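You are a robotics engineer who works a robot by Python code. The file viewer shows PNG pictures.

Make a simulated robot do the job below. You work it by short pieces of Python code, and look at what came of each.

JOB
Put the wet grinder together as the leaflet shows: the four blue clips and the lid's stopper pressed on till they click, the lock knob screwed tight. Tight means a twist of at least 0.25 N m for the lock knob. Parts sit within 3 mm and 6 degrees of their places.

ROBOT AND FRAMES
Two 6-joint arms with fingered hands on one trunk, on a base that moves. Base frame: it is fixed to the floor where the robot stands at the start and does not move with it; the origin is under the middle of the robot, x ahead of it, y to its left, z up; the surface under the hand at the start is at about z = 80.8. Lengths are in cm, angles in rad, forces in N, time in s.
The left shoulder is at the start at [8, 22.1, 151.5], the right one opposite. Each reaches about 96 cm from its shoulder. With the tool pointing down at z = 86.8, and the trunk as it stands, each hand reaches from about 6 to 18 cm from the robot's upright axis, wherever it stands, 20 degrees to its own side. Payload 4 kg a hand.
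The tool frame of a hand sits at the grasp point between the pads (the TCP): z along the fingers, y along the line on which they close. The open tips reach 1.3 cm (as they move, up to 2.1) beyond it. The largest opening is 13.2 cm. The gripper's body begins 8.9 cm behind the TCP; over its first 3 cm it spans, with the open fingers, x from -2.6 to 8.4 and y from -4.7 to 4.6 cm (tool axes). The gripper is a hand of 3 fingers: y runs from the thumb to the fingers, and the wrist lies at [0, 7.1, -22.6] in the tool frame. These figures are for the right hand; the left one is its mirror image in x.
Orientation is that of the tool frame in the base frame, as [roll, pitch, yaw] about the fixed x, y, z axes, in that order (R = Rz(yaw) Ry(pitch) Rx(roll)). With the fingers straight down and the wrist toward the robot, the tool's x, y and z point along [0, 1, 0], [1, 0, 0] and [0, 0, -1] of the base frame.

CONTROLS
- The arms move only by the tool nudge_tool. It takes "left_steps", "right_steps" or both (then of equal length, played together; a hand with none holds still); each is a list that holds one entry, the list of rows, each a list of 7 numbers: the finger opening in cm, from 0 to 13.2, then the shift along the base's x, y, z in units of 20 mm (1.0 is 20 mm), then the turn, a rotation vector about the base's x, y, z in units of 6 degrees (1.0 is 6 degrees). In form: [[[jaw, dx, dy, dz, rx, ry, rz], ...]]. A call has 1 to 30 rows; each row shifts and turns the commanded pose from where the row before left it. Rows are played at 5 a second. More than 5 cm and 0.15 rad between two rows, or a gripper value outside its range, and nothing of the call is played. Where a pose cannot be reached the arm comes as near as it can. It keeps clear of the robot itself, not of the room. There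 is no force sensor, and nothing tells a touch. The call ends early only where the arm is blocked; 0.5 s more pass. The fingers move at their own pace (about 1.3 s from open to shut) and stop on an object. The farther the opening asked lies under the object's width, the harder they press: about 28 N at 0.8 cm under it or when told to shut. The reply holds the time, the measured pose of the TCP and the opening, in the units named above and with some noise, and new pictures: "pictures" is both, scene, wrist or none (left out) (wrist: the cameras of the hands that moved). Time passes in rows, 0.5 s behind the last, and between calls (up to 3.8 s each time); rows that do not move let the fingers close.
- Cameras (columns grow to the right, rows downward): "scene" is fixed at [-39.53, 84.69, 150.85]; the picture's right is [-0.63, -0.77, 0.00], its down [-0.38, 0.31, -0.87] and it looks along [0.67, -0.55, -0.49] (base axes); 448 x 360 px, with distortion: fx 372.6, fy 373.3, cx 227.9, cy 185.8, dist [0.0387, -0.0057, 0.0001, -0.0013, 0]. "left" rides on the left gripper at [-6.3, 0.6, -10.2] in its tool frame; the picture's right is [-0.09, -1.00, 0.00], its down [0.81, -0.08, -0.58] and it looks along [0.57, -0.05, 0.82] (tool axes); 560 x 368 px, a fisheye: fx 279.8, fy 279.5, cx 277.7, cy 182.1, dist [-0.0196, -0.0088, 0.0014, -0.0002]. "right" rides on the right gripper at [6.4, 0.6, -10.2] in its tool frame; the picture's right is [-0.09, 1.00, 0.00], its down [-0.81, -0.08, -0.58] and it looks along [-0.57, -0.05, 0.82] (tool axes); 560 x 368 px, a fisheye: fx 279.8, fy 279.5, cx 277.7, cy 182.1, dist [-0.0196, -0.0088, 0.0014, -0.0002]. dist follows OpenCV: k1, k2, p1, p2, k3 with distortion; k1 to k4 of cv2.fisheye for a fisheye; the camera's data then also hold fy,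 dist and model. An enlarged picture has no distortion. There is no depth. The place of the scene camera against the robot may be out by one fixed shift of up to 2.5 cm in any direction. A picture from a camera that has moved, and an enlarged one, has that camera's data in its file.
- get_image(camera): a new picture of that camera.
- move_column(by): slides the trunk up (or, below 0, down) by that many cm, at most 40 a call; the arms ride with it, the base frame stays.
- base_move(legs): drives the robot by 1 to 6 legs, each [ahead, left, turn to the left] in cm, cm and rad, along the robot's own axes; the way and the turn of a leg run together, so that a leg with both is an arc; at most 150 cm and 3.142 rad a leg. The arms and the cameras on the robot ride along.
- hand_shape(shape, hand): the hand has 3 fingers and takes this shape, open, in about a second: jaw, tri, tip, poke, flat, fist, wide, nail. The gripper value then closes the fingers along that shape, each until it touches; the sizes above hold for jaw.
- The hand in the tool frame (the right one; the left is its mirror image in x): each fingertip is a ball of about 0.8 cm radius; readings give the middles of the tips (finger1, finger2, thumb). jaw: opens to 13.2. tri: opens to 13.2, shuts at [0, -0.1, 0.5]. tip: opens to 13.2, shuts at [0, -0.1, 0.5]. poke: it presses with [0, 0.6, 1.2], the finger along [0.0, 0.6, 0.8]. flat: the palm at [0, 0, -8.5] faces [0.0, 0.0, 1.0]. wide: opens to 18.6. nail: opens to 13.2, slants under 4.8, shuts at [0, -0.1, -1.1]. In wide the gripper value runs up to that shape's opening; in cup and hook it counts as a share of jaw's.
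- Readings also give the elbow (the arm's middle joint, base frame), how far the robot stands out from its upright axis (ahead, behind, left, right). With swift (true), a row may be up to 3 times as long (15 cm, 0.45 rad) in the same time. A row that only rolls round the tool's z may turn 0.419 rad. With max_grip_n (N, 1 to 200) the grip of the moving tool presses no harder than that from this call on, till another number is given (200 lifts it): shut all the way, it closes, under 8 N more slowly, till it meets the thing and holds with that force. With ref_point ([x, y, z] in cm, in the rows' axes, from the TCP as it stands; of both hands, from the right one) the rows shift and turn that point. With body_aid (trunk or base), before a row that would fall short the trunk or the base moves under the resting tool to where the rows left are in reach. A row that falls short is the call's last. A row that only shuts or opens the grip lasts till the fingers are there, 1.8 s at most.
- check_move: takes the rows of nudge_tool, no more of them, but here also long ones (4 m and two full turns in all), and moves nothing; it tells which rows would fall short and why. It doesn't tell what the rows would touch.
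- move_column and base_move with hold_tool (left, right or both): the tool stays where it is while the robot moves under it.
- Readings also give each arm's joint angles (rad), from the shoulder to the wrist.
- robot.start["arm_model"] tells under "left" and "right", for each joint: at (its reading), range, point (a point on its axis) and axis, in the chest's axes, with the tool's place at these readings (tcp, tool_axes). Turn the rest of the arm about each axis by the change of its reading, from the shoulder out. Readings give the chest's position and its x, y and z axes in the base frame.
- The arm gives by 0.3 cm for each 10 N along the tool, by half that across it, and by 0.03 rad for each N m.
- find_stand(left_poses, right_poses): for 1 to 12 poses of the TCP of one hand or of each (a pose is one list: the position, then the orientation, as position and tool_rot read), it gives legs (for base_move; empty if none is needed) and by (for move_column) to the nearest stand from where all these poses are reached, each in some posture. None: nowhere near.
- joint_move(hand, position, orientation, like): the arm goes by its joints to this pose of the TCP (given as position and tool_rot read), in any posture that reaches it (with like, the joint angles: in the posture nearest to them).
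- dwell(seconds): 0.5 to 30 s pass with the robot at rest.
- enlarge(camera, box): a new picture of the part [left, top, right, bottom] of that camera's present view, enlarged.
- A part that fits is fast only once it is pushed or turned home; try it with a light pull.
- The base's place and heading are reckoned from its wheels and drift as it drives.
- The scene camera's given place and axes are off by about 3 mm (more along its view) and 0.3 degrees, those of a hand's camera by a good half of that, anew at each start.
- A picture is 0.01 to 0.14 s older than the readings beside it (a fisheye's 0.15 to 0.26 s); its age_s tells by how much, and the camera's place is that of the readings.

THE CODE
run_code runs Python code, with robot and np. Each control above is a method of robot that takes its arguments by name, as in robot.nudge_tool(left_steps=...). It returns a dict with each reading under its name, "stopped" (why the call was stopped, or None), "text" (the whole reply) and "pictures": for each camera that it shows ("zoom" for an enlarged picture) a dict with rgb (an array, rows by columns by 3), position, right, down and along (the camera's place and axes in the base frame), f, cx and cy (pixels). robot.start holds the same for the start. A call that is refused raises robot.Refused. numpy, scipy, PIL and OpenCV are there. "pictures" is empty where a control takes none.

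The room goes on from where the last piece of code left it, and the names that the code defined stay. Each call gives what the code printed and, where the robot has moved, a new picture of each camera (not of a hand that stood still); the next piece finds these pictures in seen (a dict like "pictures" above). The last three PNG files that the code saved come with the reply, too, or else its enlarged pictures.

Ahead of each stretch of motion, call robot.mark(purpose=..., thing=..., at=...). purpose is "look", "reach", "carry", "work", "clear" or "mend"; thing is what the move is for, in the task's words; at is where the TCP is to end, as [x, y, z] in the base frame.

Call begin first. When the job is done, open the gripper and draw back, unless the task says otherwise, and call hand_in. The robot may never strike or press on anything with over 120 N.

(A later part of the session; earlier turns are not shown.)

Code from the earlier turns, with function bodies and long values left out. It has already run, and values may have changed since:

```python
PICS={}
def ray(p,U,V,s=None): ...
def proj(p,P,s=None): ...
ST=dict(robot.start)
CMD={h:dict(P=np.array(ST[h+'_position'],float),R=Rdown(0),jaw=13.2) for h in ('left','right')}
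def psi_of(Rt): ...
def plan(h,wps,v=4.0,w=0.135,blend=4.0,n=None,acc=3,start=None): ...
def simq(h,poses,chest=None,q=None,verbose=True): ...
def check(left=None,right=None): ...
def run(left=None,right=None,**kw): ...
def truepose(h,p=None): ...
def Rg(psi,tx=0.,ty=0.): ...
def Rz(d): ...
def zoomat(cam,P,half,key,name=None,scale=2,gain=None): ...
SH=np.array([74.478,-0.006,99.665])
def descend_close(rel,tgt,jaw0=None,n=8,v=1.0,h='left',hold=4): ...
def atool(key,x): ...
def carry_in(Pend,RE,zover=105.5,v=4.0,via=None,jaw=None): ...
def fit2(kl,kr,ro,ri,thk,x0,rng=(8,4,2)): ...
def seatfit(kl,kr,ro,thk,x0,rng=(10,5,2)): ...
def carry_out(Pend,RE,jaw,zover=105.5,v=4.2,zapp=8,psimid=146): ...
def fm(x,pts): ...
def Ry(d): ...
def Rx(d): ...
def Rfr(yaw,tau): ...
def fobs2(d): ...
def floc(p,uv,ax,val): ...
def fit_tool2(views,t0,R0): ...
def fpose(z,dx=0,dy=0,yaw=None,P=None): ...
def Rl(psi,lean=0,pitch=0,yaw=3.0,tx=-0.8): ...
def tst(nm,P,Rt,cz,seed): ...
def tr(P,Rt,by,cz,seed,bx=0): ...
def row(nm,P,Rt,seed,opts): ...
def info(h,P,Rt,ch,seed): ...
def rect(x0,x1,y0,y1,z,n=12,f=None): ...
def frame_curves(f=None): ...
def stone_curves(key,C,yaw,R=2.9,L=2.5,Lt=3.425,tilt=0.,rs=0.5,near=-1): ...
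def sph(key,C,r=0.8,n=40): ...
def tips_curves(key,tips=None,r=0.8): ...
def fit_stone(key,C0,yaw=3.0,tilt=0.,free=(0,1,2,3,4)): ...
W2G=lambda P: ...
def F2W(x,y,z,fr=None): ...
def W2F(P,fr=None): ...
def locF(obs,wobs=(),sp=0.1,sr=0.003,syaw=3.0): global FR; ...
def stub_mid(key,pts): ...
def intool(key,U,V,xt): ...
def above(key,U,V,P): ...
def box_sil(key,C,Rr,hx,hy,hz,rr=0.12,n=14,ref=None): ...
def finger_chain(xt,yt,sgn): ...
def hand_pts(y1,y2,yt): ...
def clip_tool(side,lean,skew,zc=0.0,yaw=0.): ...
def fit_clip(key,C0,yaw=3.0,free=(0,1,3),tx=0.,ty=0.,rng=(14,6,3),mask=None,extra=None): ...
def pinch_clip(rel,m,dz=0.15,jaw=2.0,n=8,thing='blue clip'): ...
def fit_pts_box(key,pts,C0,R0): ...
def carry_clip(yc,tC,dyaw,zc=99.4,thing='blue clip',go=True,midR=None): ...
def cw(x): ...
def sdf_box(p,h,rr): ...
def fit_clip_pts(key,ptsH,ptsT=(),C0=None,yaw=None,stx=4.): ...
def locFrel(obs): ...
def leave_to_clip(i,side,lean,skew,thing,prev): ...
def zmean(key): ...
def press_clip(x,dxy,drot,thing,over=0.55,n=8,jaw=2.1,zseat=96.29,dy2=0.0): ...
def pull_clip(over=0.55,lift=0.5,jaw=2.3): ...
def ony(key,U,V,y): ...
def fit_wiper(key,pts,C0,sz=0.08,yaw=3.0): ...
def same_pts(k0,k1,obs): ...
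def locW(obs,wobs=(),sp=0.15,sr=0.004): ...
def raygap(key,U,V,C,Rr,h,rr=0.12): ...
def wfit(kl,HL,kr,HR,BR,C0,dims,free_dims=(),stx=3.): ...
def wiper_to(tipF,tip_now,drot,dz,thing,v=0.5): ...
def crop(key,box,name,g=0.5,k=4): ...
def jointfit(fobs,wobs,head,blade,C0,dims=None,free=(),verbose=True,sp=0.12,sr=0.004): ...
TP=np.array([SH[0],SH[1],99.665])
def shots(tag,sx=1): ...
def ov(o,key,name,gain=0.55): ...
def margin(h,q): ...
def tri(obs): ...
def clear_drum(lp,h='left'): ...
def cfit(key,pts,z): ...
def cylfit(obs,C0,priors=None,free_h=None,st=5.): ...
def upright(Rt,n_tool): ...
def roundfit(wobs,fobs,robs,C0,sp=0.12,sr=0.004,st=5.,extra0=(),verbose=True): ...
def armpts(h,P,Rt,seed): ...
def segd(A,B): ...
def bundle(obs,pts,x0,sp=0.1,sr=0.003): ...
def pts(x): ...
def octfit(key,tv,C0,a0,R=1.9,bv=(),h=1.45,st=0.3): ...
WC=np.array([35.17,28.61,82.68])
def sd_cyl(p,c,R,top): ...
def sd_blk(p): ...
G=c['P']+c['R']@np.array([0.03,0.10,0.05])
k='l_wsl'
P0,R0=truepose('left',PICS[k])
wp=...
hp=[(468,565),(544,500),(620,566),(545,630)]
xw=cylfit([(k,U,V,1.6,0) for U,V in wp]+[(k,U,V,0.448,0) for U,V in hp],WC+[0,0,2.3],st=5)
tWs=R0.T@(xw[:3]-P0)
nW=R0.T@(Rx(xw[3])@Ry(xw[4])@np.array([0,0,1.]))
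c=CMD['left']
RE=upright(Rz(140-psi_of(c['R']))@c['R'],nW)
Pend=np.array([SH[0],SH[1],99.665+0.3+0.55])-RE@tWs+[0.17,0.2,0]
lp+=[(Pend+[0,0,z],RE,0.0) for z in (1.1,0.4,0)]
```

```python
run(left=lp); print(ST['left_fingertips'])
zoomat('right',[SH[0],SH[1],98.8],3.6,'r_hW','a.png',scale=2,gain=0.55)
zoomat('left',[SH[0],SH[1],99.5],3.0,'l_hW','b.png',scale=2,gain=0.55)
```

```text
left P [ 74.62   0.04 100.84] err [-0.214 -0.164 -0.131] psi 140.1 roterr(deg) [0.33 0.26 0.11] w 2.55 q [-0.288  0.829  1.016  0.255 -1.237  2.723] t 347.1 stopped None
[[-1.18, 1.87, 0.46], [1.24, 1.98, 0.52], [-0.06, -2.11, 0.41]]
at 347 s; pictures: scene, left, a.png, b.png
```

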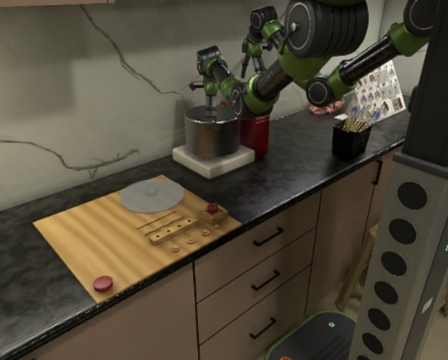

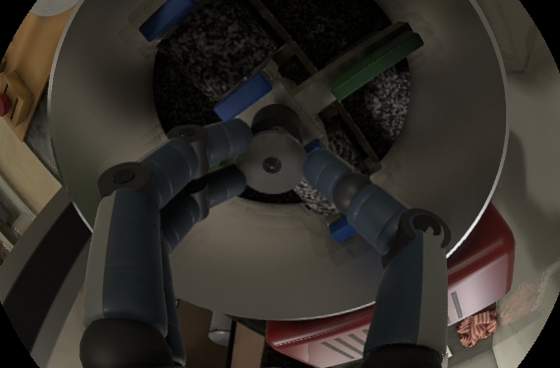

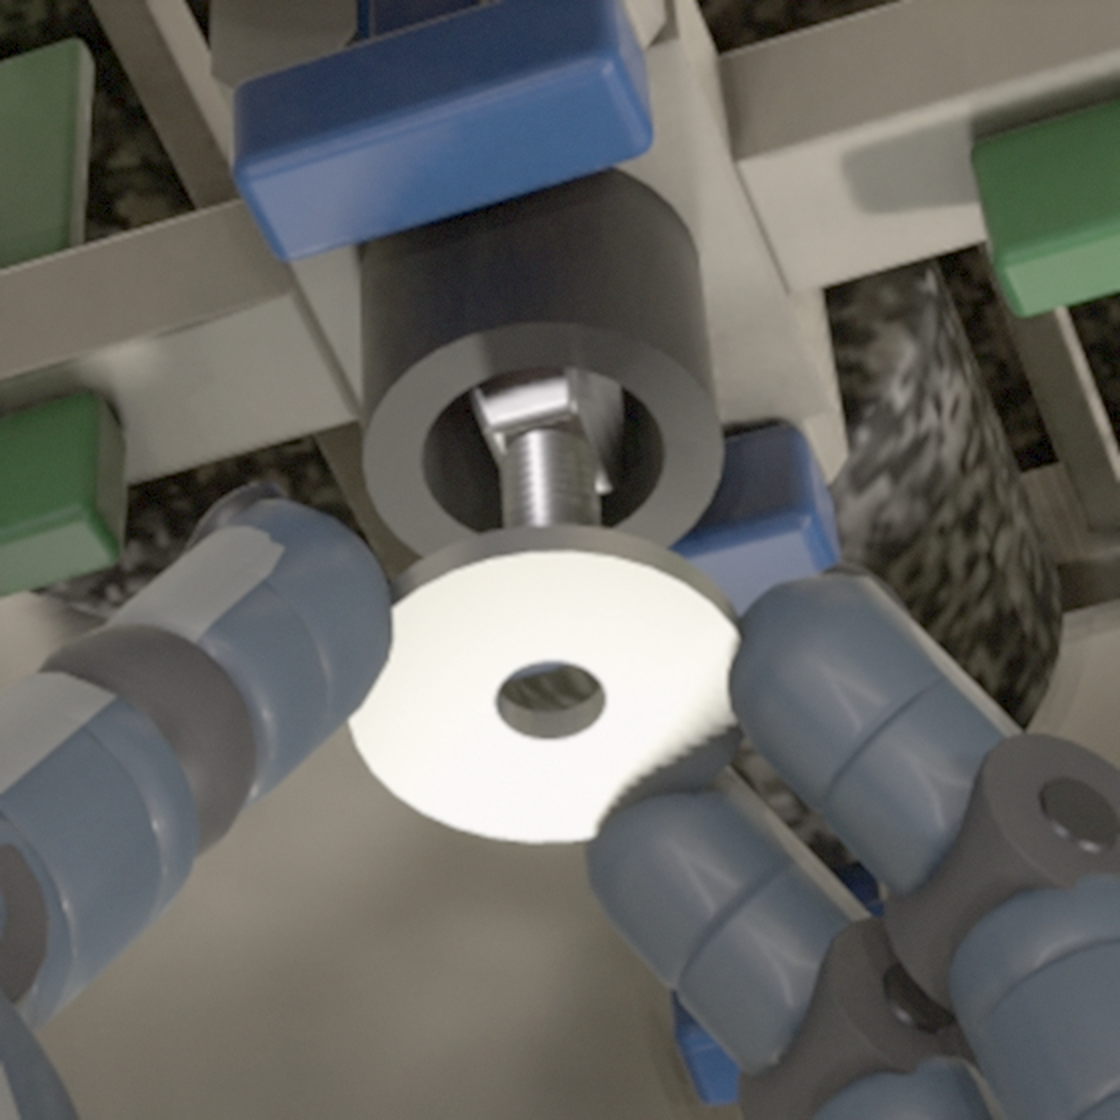

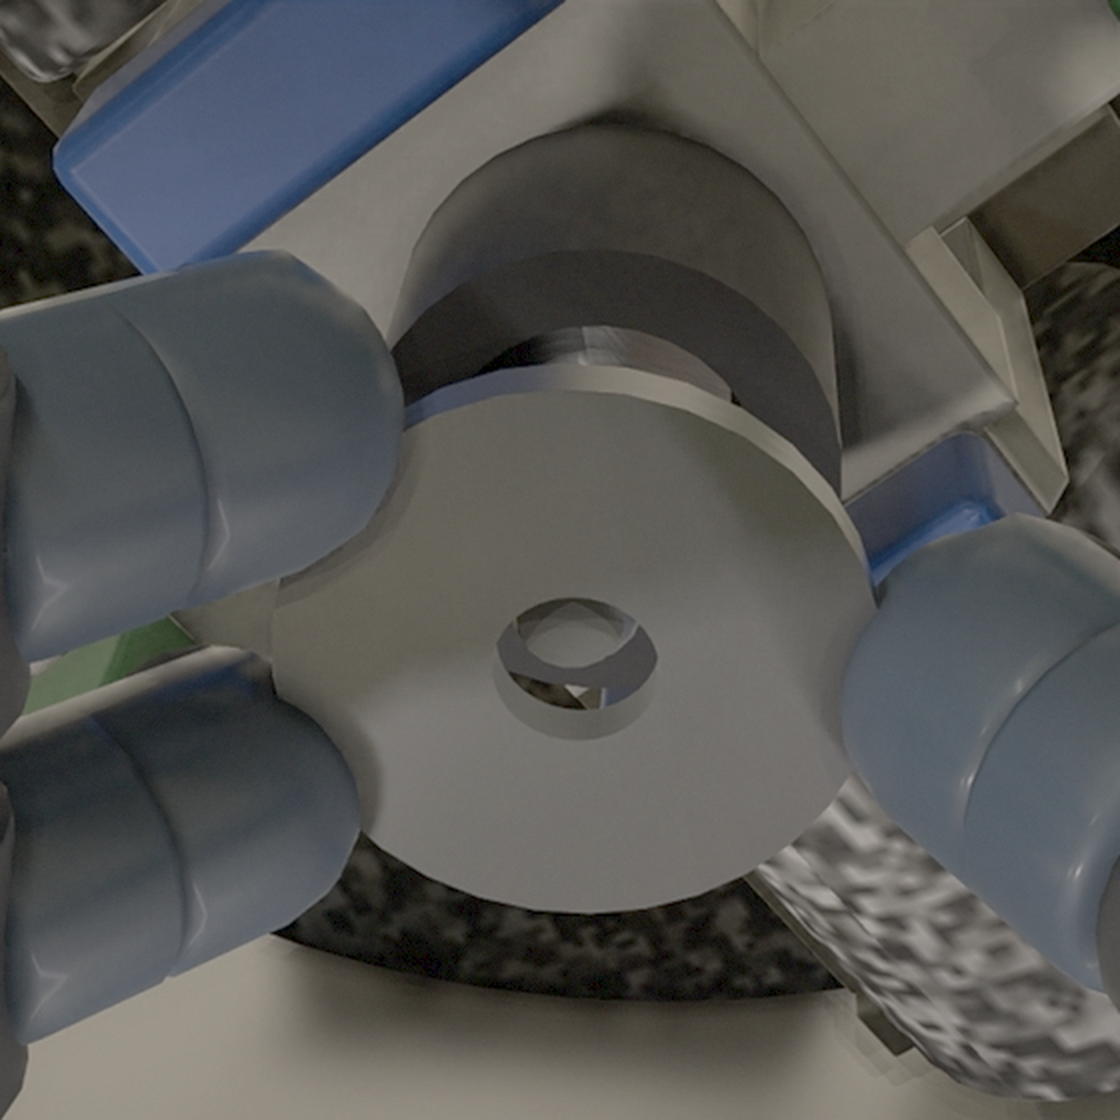

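```python
def carry_pt(k_from,k_to,U,V,feats):
    """map a pixel between two pictures of the resting right camera; feats: [(U0,V0,U1,V1)]"""
    def m(U,V): o,d=ray(PICS[k_from],U,V); return proj(PICS[k_to],o+d*30)
    off=np.mean([np.array(f[2:])-m(*f[:2]) for f in feats],0); print('spread',np.std([np.array(f[2:])-m(*f[:2]) for f in feats],0).round(1)); return m(U,V)+off
tp=carry_pt('r_sS2','r_hW',586,751,[(814,417,789,291),(762,289,737,162),(390,580,364,454),(750,580,724,453),(565,449,540,322)]); print(tp)
k='l_hW'
ro=[(k,U,V,'a',0) for U,V in [(272,660),(410,428),(490,397),(570,389),(680,408),(790,469),(860,560),(800,834),(700,893),(590,913),(480,897),(400,860)]]+[(k,U,V,'b',0) for U,V in [(493,668),(576,597),(658,668),(577,740)]]+[(k,U,V,'a','c') for U,V in [(480,376),(570,364),(680,382),(780,435)]]+[(k,577,709,'b','c')]
k='r_hW'
ro+=[(k,U,V,'a',0) for U,V in [(349,720),(400,598),(480,560),(555,550),(650,567),(730,620),(400,798),(480,834),(550,842)]]+[(k,U,V,'b',0) for U,V in [(496,700),(551,660),(607,699),(551,739)]]+[(k,U,V,'a','c') for U,V in [(480,535),(555,525),(650,540)]]
fo=[('r_hW',(-2.03,0.8,0),789,291),('r_hW',(-2.03,-0.8,0),737,162),('l_hW',(2.03,0.8,0),760,57),('l_hW',(2.03,-0.8,0),903,243)]
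xW=roundfit([('l_hW',TP,574,626),('r_hW',TP,*tp)],fo,ro,[74.5,0,100.4],extra0=[1.6,0.448,0.3])
```

```text
spread [0.4 0.5]
[560.344 625.005]
res pts [ 0.01  0.01 -0.01 -0.01  0.01 -0.   -0.01  0.   -0.01 -0.   -0.   -0.  ]
res rings [-0.   -0.    0.   -0.   -0.01 -0.    0.   -0.   -0.    0.    0.   -0.    0.    0.   -0.    0.01  0.    0.    0.    0.01 -0.01 -0.01  0.01  0.   -0.   -0.01
  0.    0.01 -0.   -0.   -0.    0.   -0.   -0.   -0.01 -0.01  0.01]
cams [ 0.03  0.14 -0.09] [ 0.08 -0.04 -0.09] [ 0.02 -0.04  0.  ] [ 0.02 -0.06  0.01] frame [-0.05  0.07 -0.01  3.97]
top centre - shaft [  0.129   0.081 100.371] tilt [0.75 0.52] extra [1.615 0.437 0.285] sd [0.012 0.013 0.017 0.3   0.38  0.007 0.004 0.008]
at 347 s; pictures: none, as the robot has not moved
```

```python
c=CMD['left']; d=np.array([-0.13,-0.08,0])
run(left=[(c['P']+0.8*d+[0,0,-0.1],c['R'],0.0),(c['P']+d+[0,0,-0.27],c['R'],0.0)])
zoomat('right',[SH[0],SH[1],98.8],3.6,'r_hW2','a.png',scale=2,gain=0.55)
zoomat('left',[SH[0],SH[1],99.5],3.0,'l_hW2','b.png',scale=2,gain=0.55)
```

```text
left P [ 74.58   0.03 100.79] err [-0.124 -0.094  0.089] psi 140.1 roterr(deg) [0.33 0.26 0.11] w 2.55 q [-0.288  0.822  1.025  0.255 -1.239  2.723] t 347.9 stopped None
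at 348 s; pictures: scene, a.png, b.png
```

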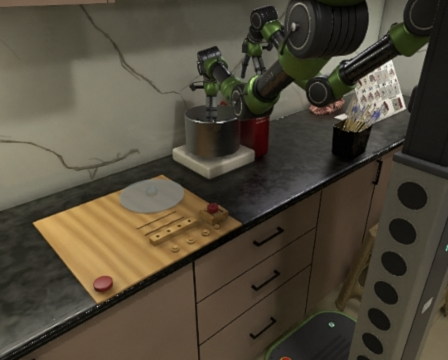

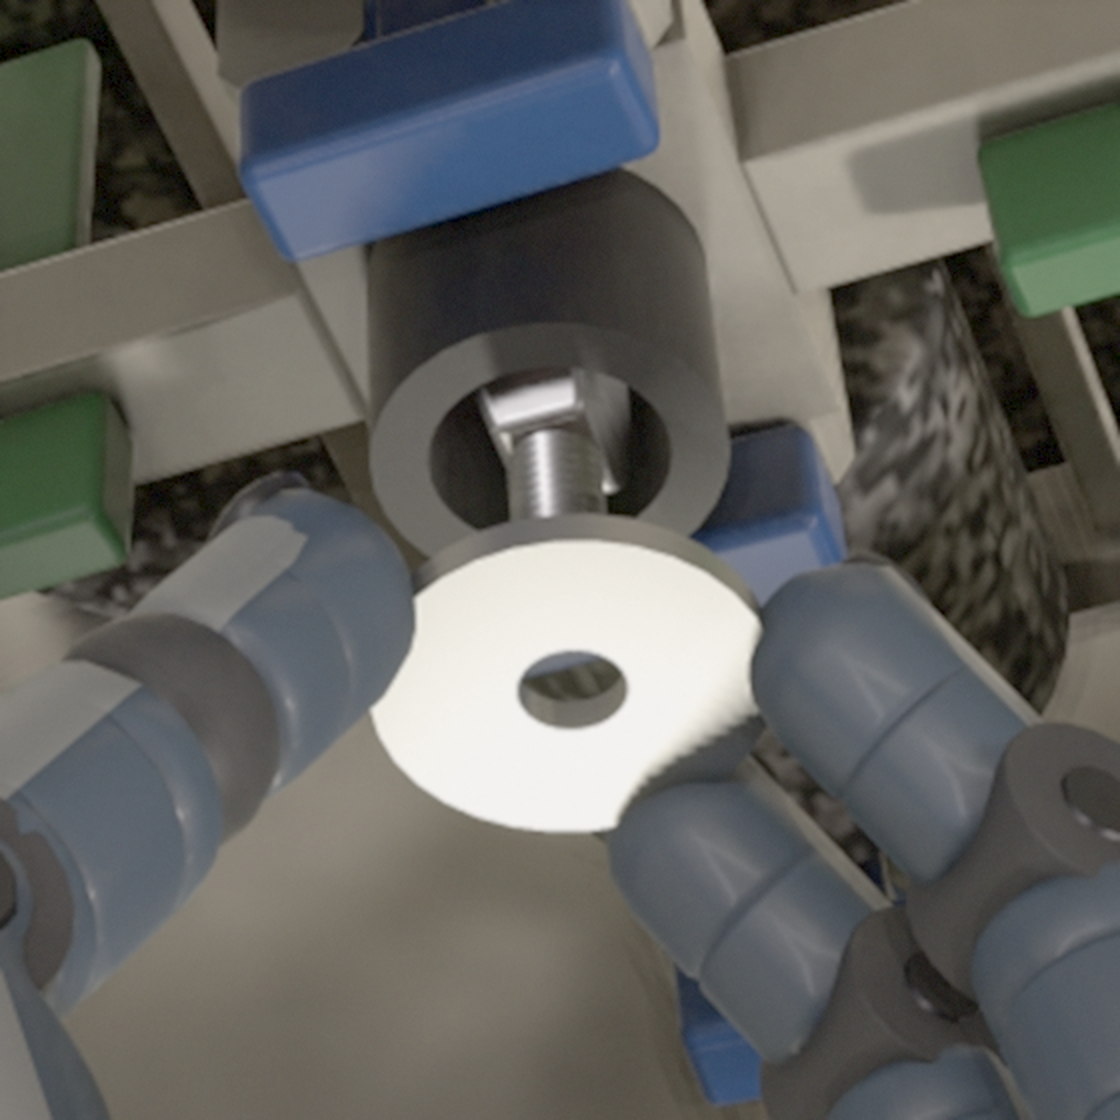

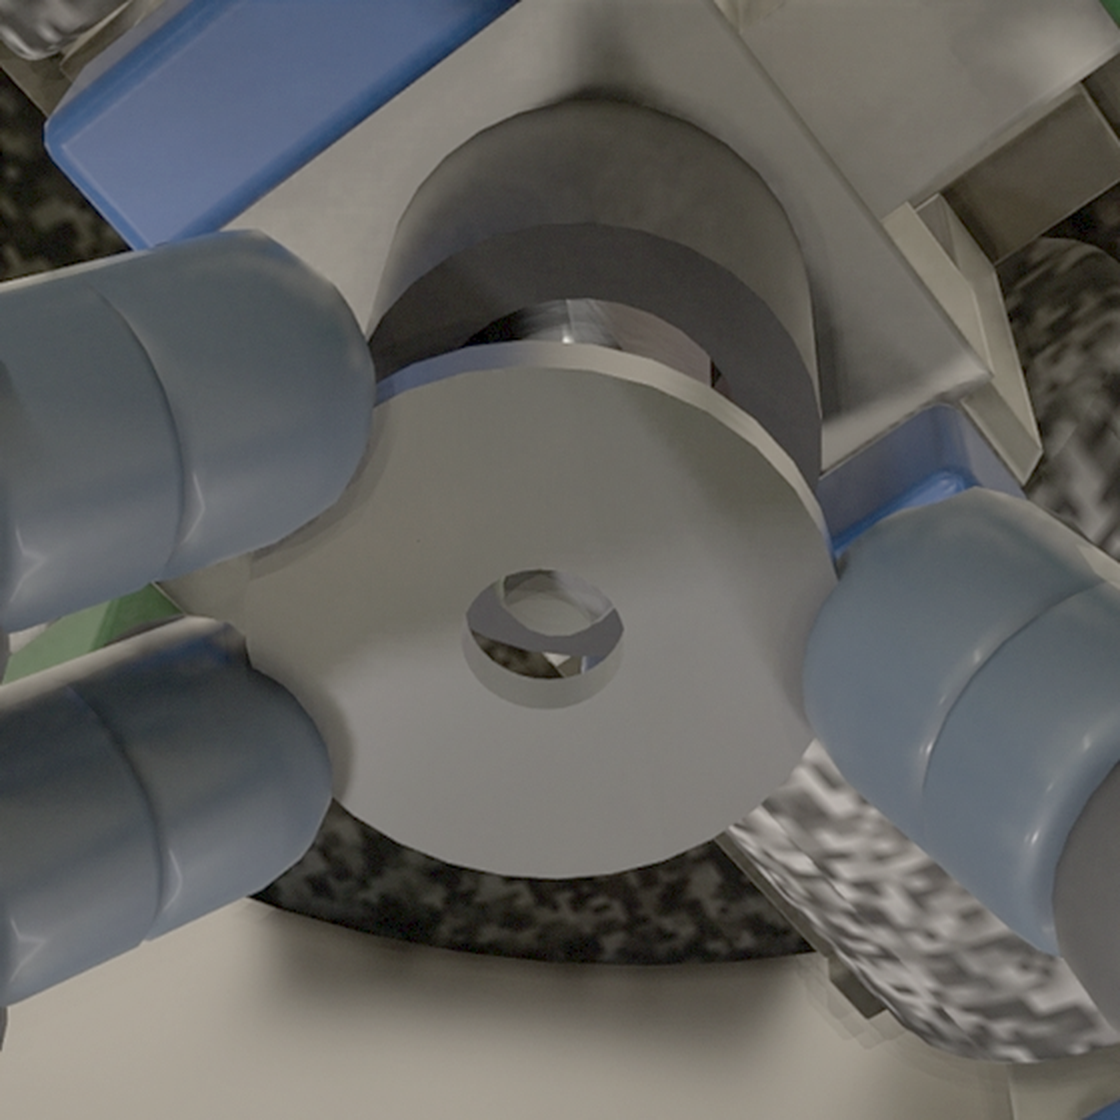

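```python
tp2=carry_pt('r_hW','r_hW2',*tp,[(789,291,795,291),(737,162,743,162),(364,454,370,454),(724,453,730,453)])
k='l_hW2'
ro=[(k,U,V,1.615,0) for U,V in [(375,405),(460,375),(550,367),(650,384),(760,446),(825,540),(770,800),(660,862),(555,879),(450,865),(370,830)]]+[(k,U,V,0.437,0) for U,V in [(462,638),(544,569),(624,636),(545,709)]]+[(k,U,V,1.615,0.285) for U,V in [(460,351),(550,341),(650,358),(750,412)]]+[(k,545,679,0.437,0.285)]
k='r_hW2'
ro+=[(k,U,V,1.615,0) for U,V in [(371,710),(420,590),(500,550),(577,540),(670,556),(752,611),(420,787),(500,824),(570,832)]]+[(k,U,V,0.437,0) for U,V in [(517,690),(572,650),(628,689),(572,729)]]+[(k,U,V,1.615,0.285) for U,V in [(500,525),(577,515),(670,529)]]
fo=[('r_hW2',(-2.03,0.8,0),795,291),('r_hW2',(-2.03,-0.8,0),743,162),('l_hW2',(2.03,0.8,0),740,38),('l_hW2',(2.03,-0.8,0),882,219)]
xW=roundfit([('l_hW2',TP,555,595),('r_hW2',TP,*tp2)],fo,ro,[74.5,0,100.2])
```

```text
spread [0.1 0.2]
res pts [ 0.02  0.01 -0.02 -0.01  0.01 -0.01 -0.01  0.01  0.01 -0.    0.01  0.  ]
res rings [ 0.   -0.01 -0.01 -0.    0.01 -0.01  0.01 -0.   -0.01  0.    0.01  0.    0.01 -0.   -0.   -0.01 -0.    0.01  0.01 -0.01 -0.01  0.01  0.   -0.01 -0.01  0.
  0.01 -0.   -0.    0.    0.    0.   -0.   -0.01 -0.01  0.01]
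cams [0.03 0.05 0.04] [-0.11 -0.11 -0.09] [ 0.04 -0.1   0.03] [ 0.05  0.01 -0.01] frame [-0.05  0.04  0.03  4.25]
top centre - shaft [  0.014   0.08  100.289] tilt [0.92 0.5 ] extra [] sd [0.012 0.013 0.017 0.286 0.372]
at 348 s; pictures: none, as the robot has not moved
```

```python
c=CMD['left']; d=np.array([-0.01,-0.085,0])
run(left=[(c['P']+d+[0,0,-0.12],c['R'],0.0),(c['P']+d+[0,0,-0.3],c['R'],0.0)])
zoomat('right',[SH[0],SH[1],98.8],3.6,'r_hW3','a.png',scale=2,gain=0.55)
zoomat('left',[SH[0],SH[1],99.7],1.5,'l_hW3','b.png',scale=2,gain=0.55)
```

```text
left P [ 74.55  -0.11 100.44] err [-0.144 -0.149  0.039] psi 140.2 roterr(deg) [0.2  0.29 0.17] w 2.55 q [-0.29   0.824  1.012  0.255 -1.229  2.721] t 348.6 stopped None
at 349 s; pictures: scene, left, a.png, b.png
```

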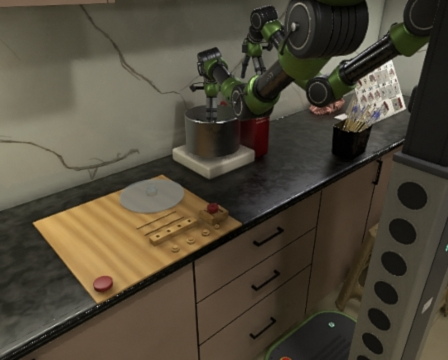

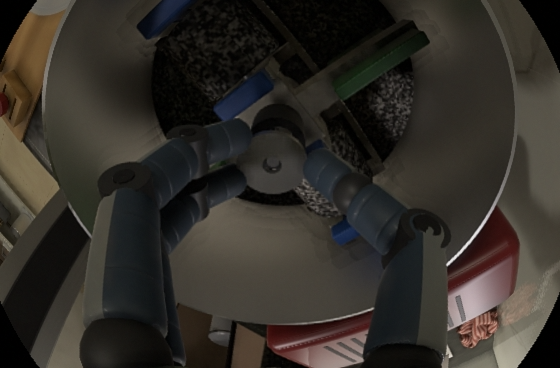

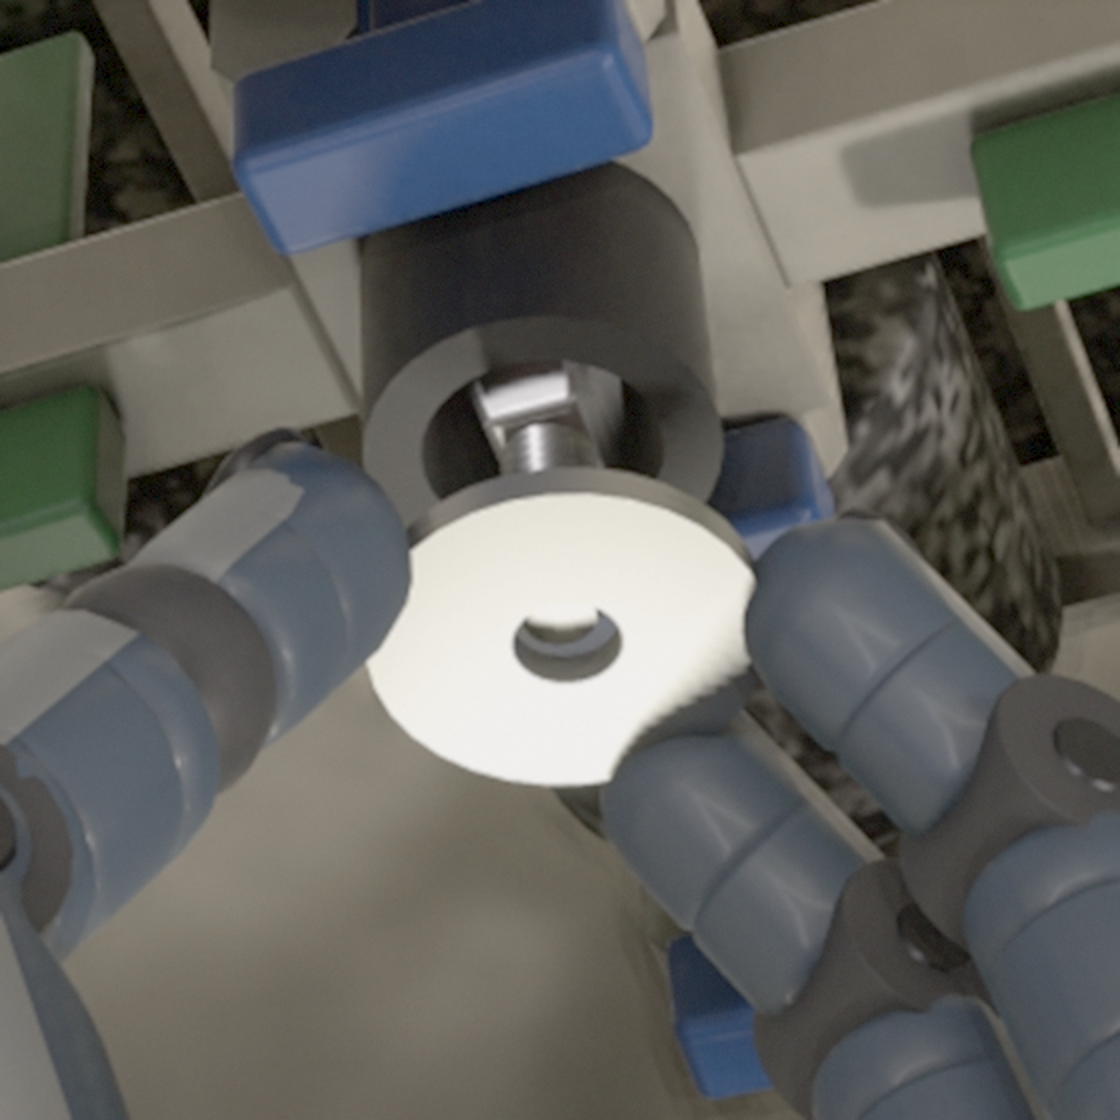

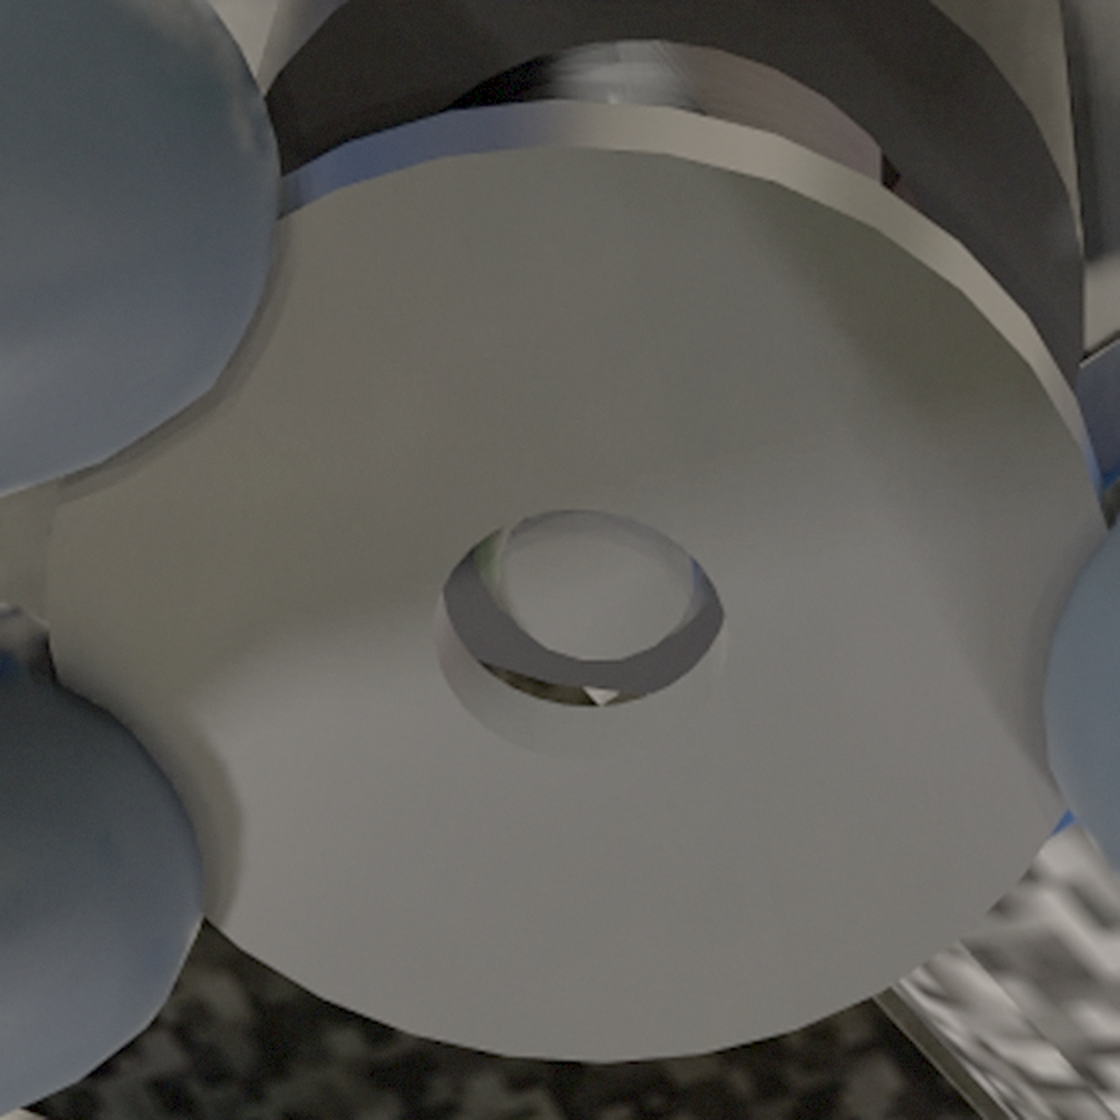

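```python
c=CMD['left']; d=np.array([0.045,-0.005,0])
run(left=[(c['P']+d+[0,0,z],c['R'],0.0) for z in (-0.06,-0.2,-0.38,-0.6)])
zoomat('right',[SH[0],SH[1],98.8],3.6,'r_hW4','a.png',scale=2,gain=0.55)
zoomat('left',[SH[0],SH[1],99.5],3,'l_hW4','b.png',scale=2,gain=0.55)
```

```text
left P [74.67  0.01 99.6 ] err [-0.069 -0.024 -0.201] psi 140.1 roterr(deg) [0.12 0.28 0.11] w 2.55 q [-0.29   0.819  1.004  0.257 -1.215  2.717] t 349.8 stopped None
at 350 s; pictures: scene, left, a.png, b.png
```

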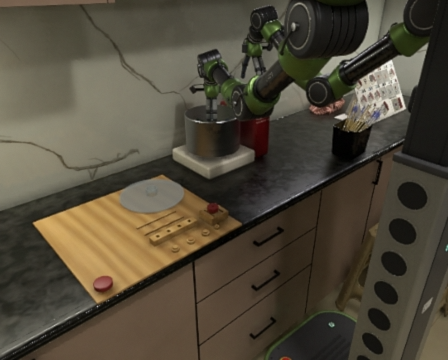

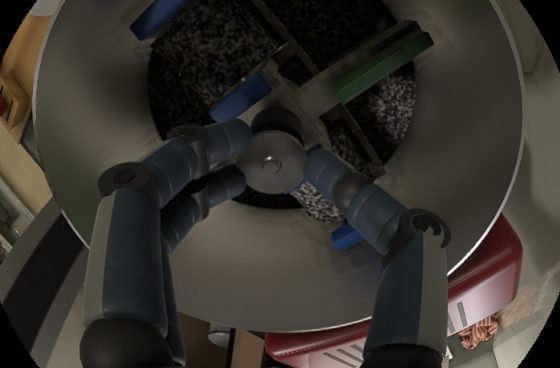

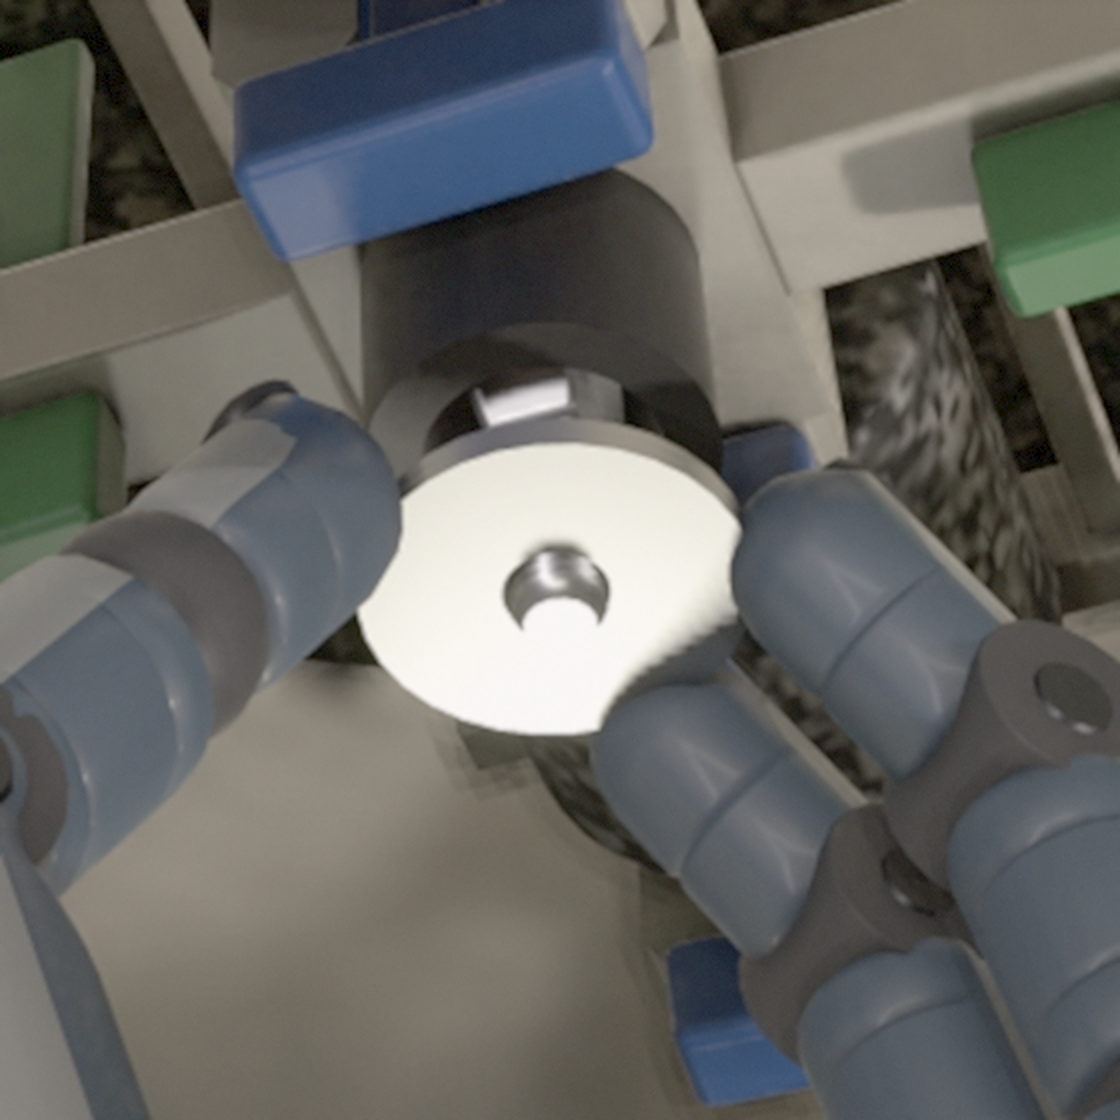

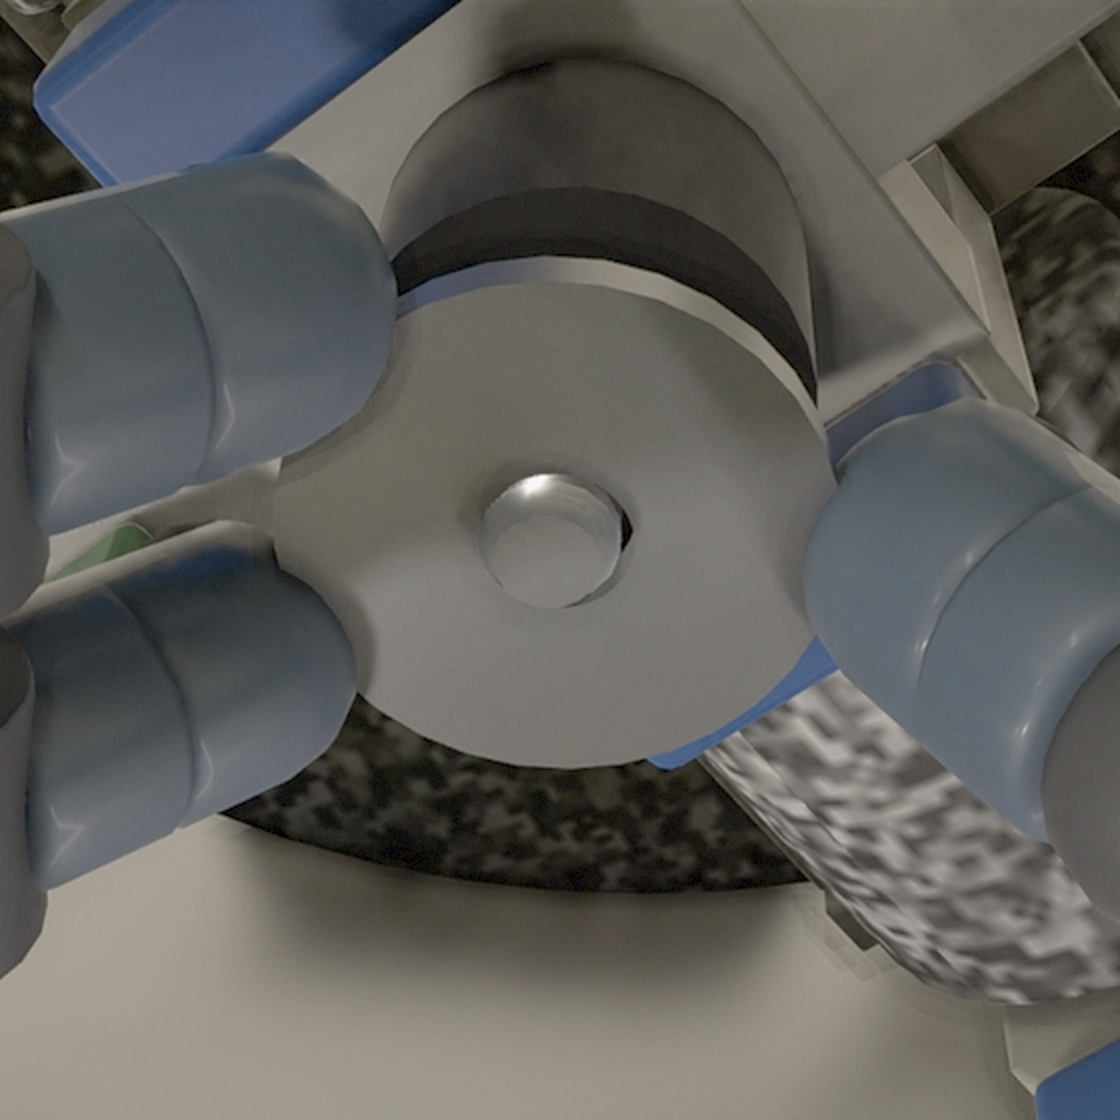

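```python
c=CMD['left']; P1=c['P']+[-0.02,0.01,-1.02]
l0=[(c['P']+(P1-c['P'])*t,c['R'],0.0) for t in (0.3,0.7,1.0)]+[(P1,c['R'],0.0)]
l1=[(P1,c['R'],3.7),(P1,c['R'],3.7),(P1+[0,0,0.4],c['R'],3.7)]
KN2=np.array([40.0,26.3,86.05]); RK=Rg(132.5,-0.8); HK=KN2+[0,0,3.1]+[0.2,0.1,0]
l2=plan('left',[(P1+[-0.1,0,6.3],None,None),([67,6,106.3],Rg(138),4.0),([58,13.5,105.3],Rg(135),4.5),([43,24.5,93.5],RK,None),(HK,RK,None)],v=4.0,blend=3,start=dict(P=l1[-1][0],R=c['R'],jaw=3.7))
simq('left',l0+l1+l2); print(clear_drum(l1+l2)); check(left=l0+l1+l2)
run(left=l0)
robot.mark(purpose='clear',thing='steel washer',at=[74.6,0.1,104.5])
run(left=l1)
robot.mark(purpose='reach',thing='lock knob',at=[40.2,26.4,86.1])
run(left=l2)
zoomat('right',[SH[0],SH[1],98.8],3.6,'r_W5','a.png',scale=2,gain=0.55)
zoomat('left',KN2,3.2,'l_kn2','b.png',scale=2,gain=0.7)
```

```text
left rows 23 max ik err 0.00 at 1 
 min [-0.28  -0.216  0.952  0.263 -1.728  2.099] 
 max [ 0.337  0.839  2.17   0.621 -1.171  2.734] 
 end [ 0.337 -0.216  2.134  0.621 -1.604  2.099]
[4.  4.  4.1 4.6 5.8 5.4 3.2 3.1 2.7 3.7 6.2 8.4 9.  9.  9.  9.  9.  9.  9. ]
every row is in reach
left fingertips at the last pose, as now bent (base frame): [[39.6, 28.5, 88.6], [37.8, 26.9, 88.6], [41.5, 24.7, 88.7]]
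left P [74.6   0.   98.75] err [-0.119 -0.044 -0.031] psi 140.1 roterr(deg) [0.12 0.28 0.11] w 2.56 q [-0.29   0.813  0.983  0.258 -1.189  2.71 ] t 351.0 stopped None
left P [74.58 -0.21 99.03] err [-0.139 -0.254 -0.151] psi 140.1 roterr(deg) [0.12 0.28 0.11] w 3.65 q [-0.29   0.817  0.983  0.258 -1.194  2.712] t 352.8 stopped None
left P [39.84 26.44 89.2 ] err [-0.36  0.04  0.05] psi 132.6 roterr(deg) [-0.09  0.07  0.1 ] w 4.37 q [ 0.33  -0.227  2.154  0.62  -1.6    2.11 ] t 357.0 stopped None
at 357 s; pictures: scene, left, a.png, b.png
```

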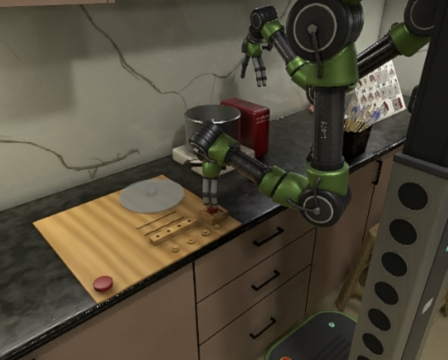

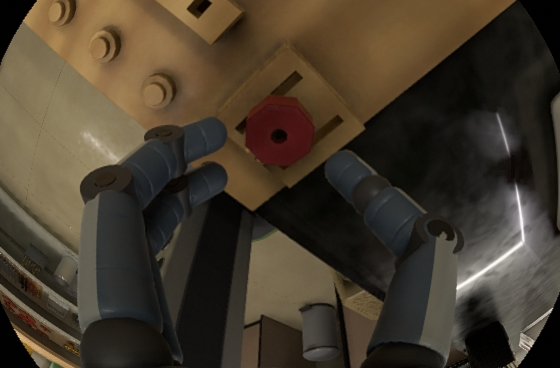

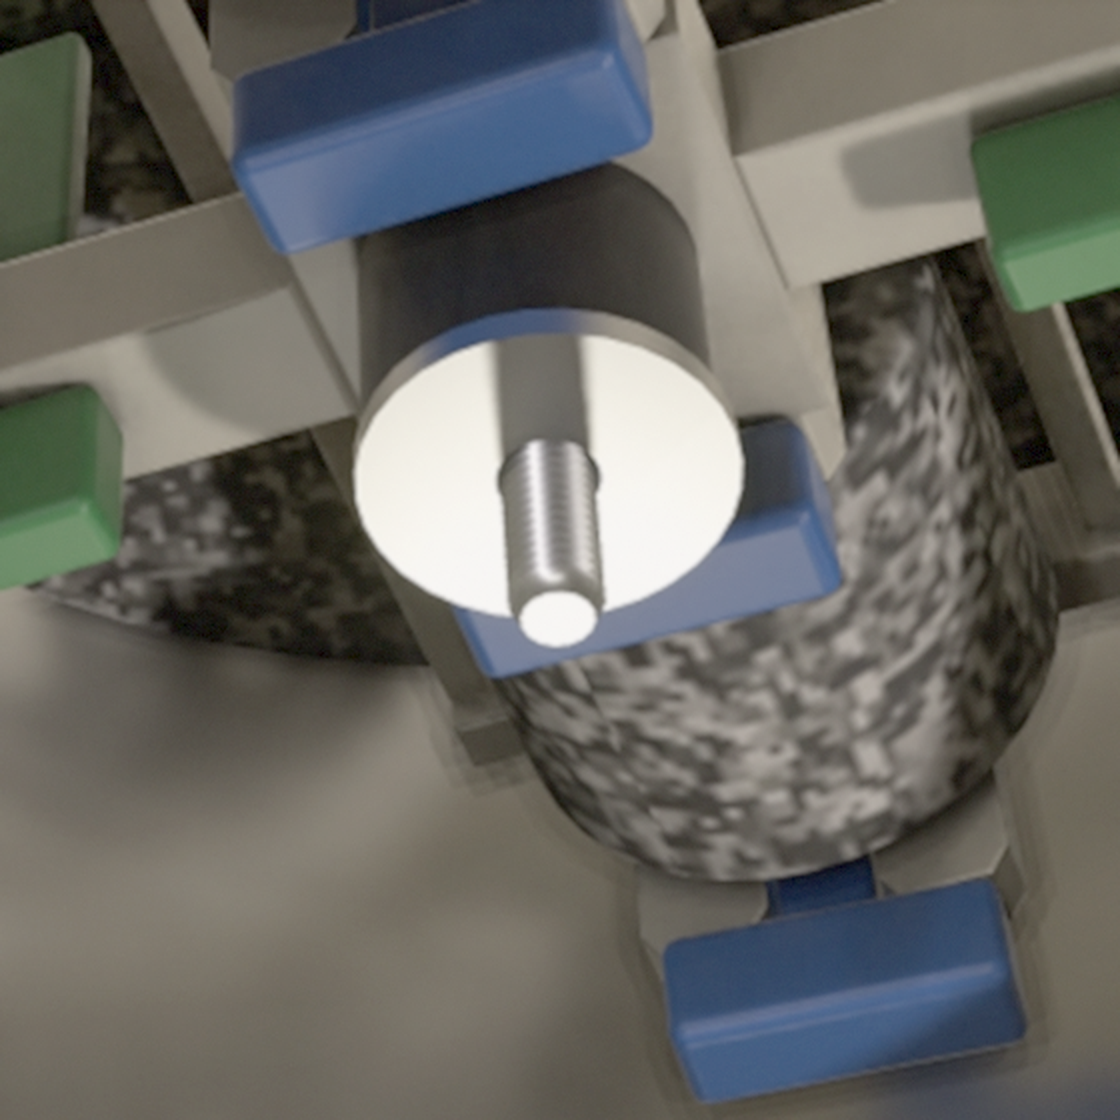

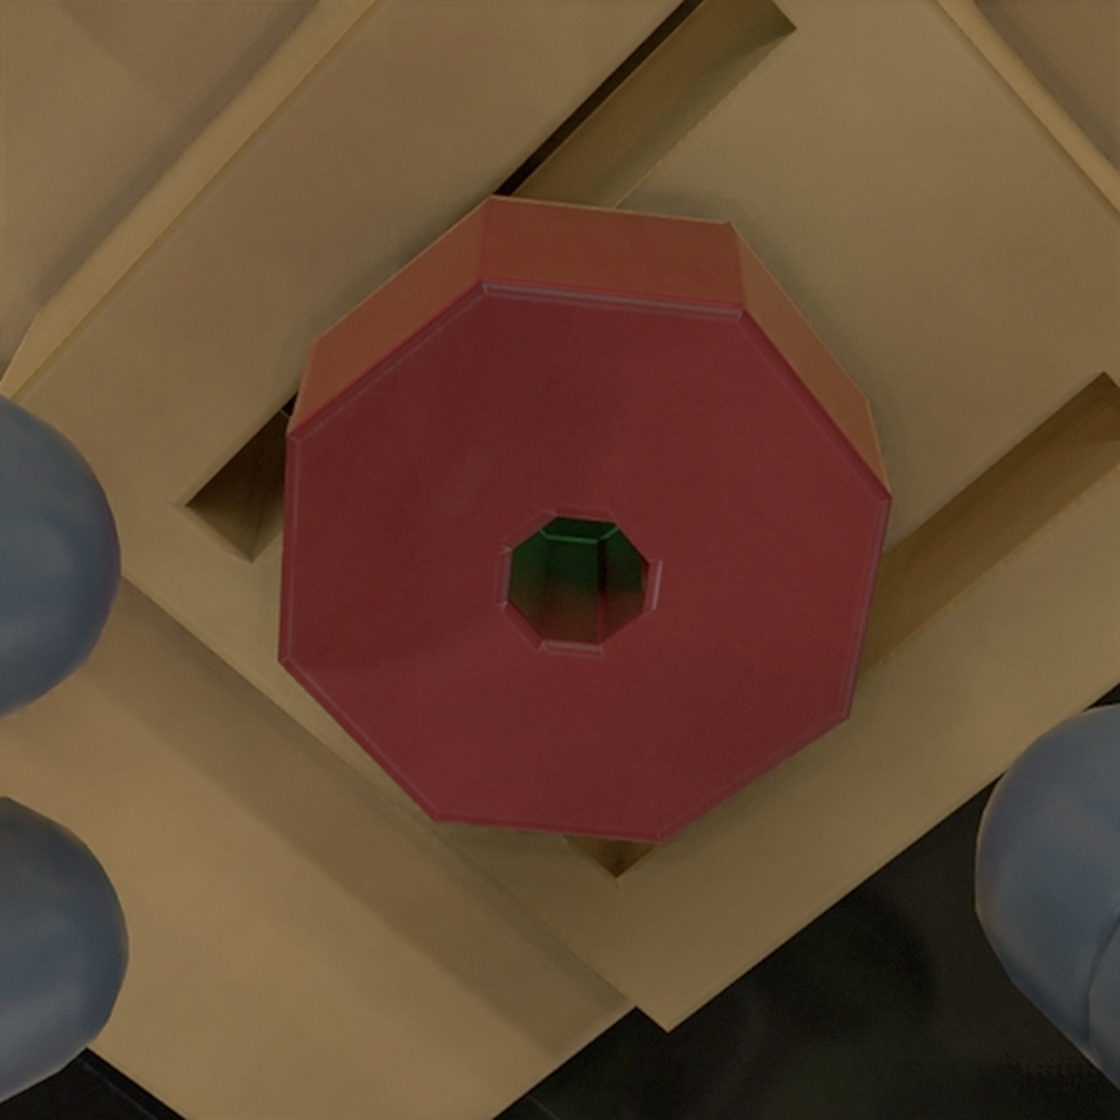

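```python
tv=[(i,U,V) for i,(U,V) in enumerate([(744,304),(481,280),(286,435),(278,660),(435,820),(663,842),(850,717),(892,496)])]
xk,rel=octfit('l_kn2',tv,KN2,20,R=1.92,bv=[(1,492,195),(0,730,222),(2,315,345),(7,868,402)],st=2)
descend_close(rel,[0,0.1,-0.25],n=10,v=1.0)
zoomat('left',xk[:3],3.2,'l_kn2g','b.png',scale=2,gain=0.7)
```

```text
C [40.16 26.33 86.18 19.8   0.1  -0.11] res [-0.01  0.01 -0.   -0.01  0.01 -0.    0.    0.    0.   -0.   -0.   -0.   -0.   -0.01  0.    0.   -0.01  0.01  0.01  0.   -0.02 -0.    0.01  0.  ] rel [ 0.22 -0.06 -3.  ] tool [-0.12 -0.24  2.99]
left P [40.41 26.17 85.94] err [-0.076 -0.096  0.037] psi 132.7 roterr(deg) [-0.1  -0.01  0.16] w 2.99 q [ 0.318 -0.236  2.063  0.616 -1.513  2.061] t 359.7 stopped None
[[-1.22, 2.22, 0.47], [1.16, 2.1, 0.5], [0.01, -2.44, 0.43]]
at 360 s; pictures: scene, left, b.png
```

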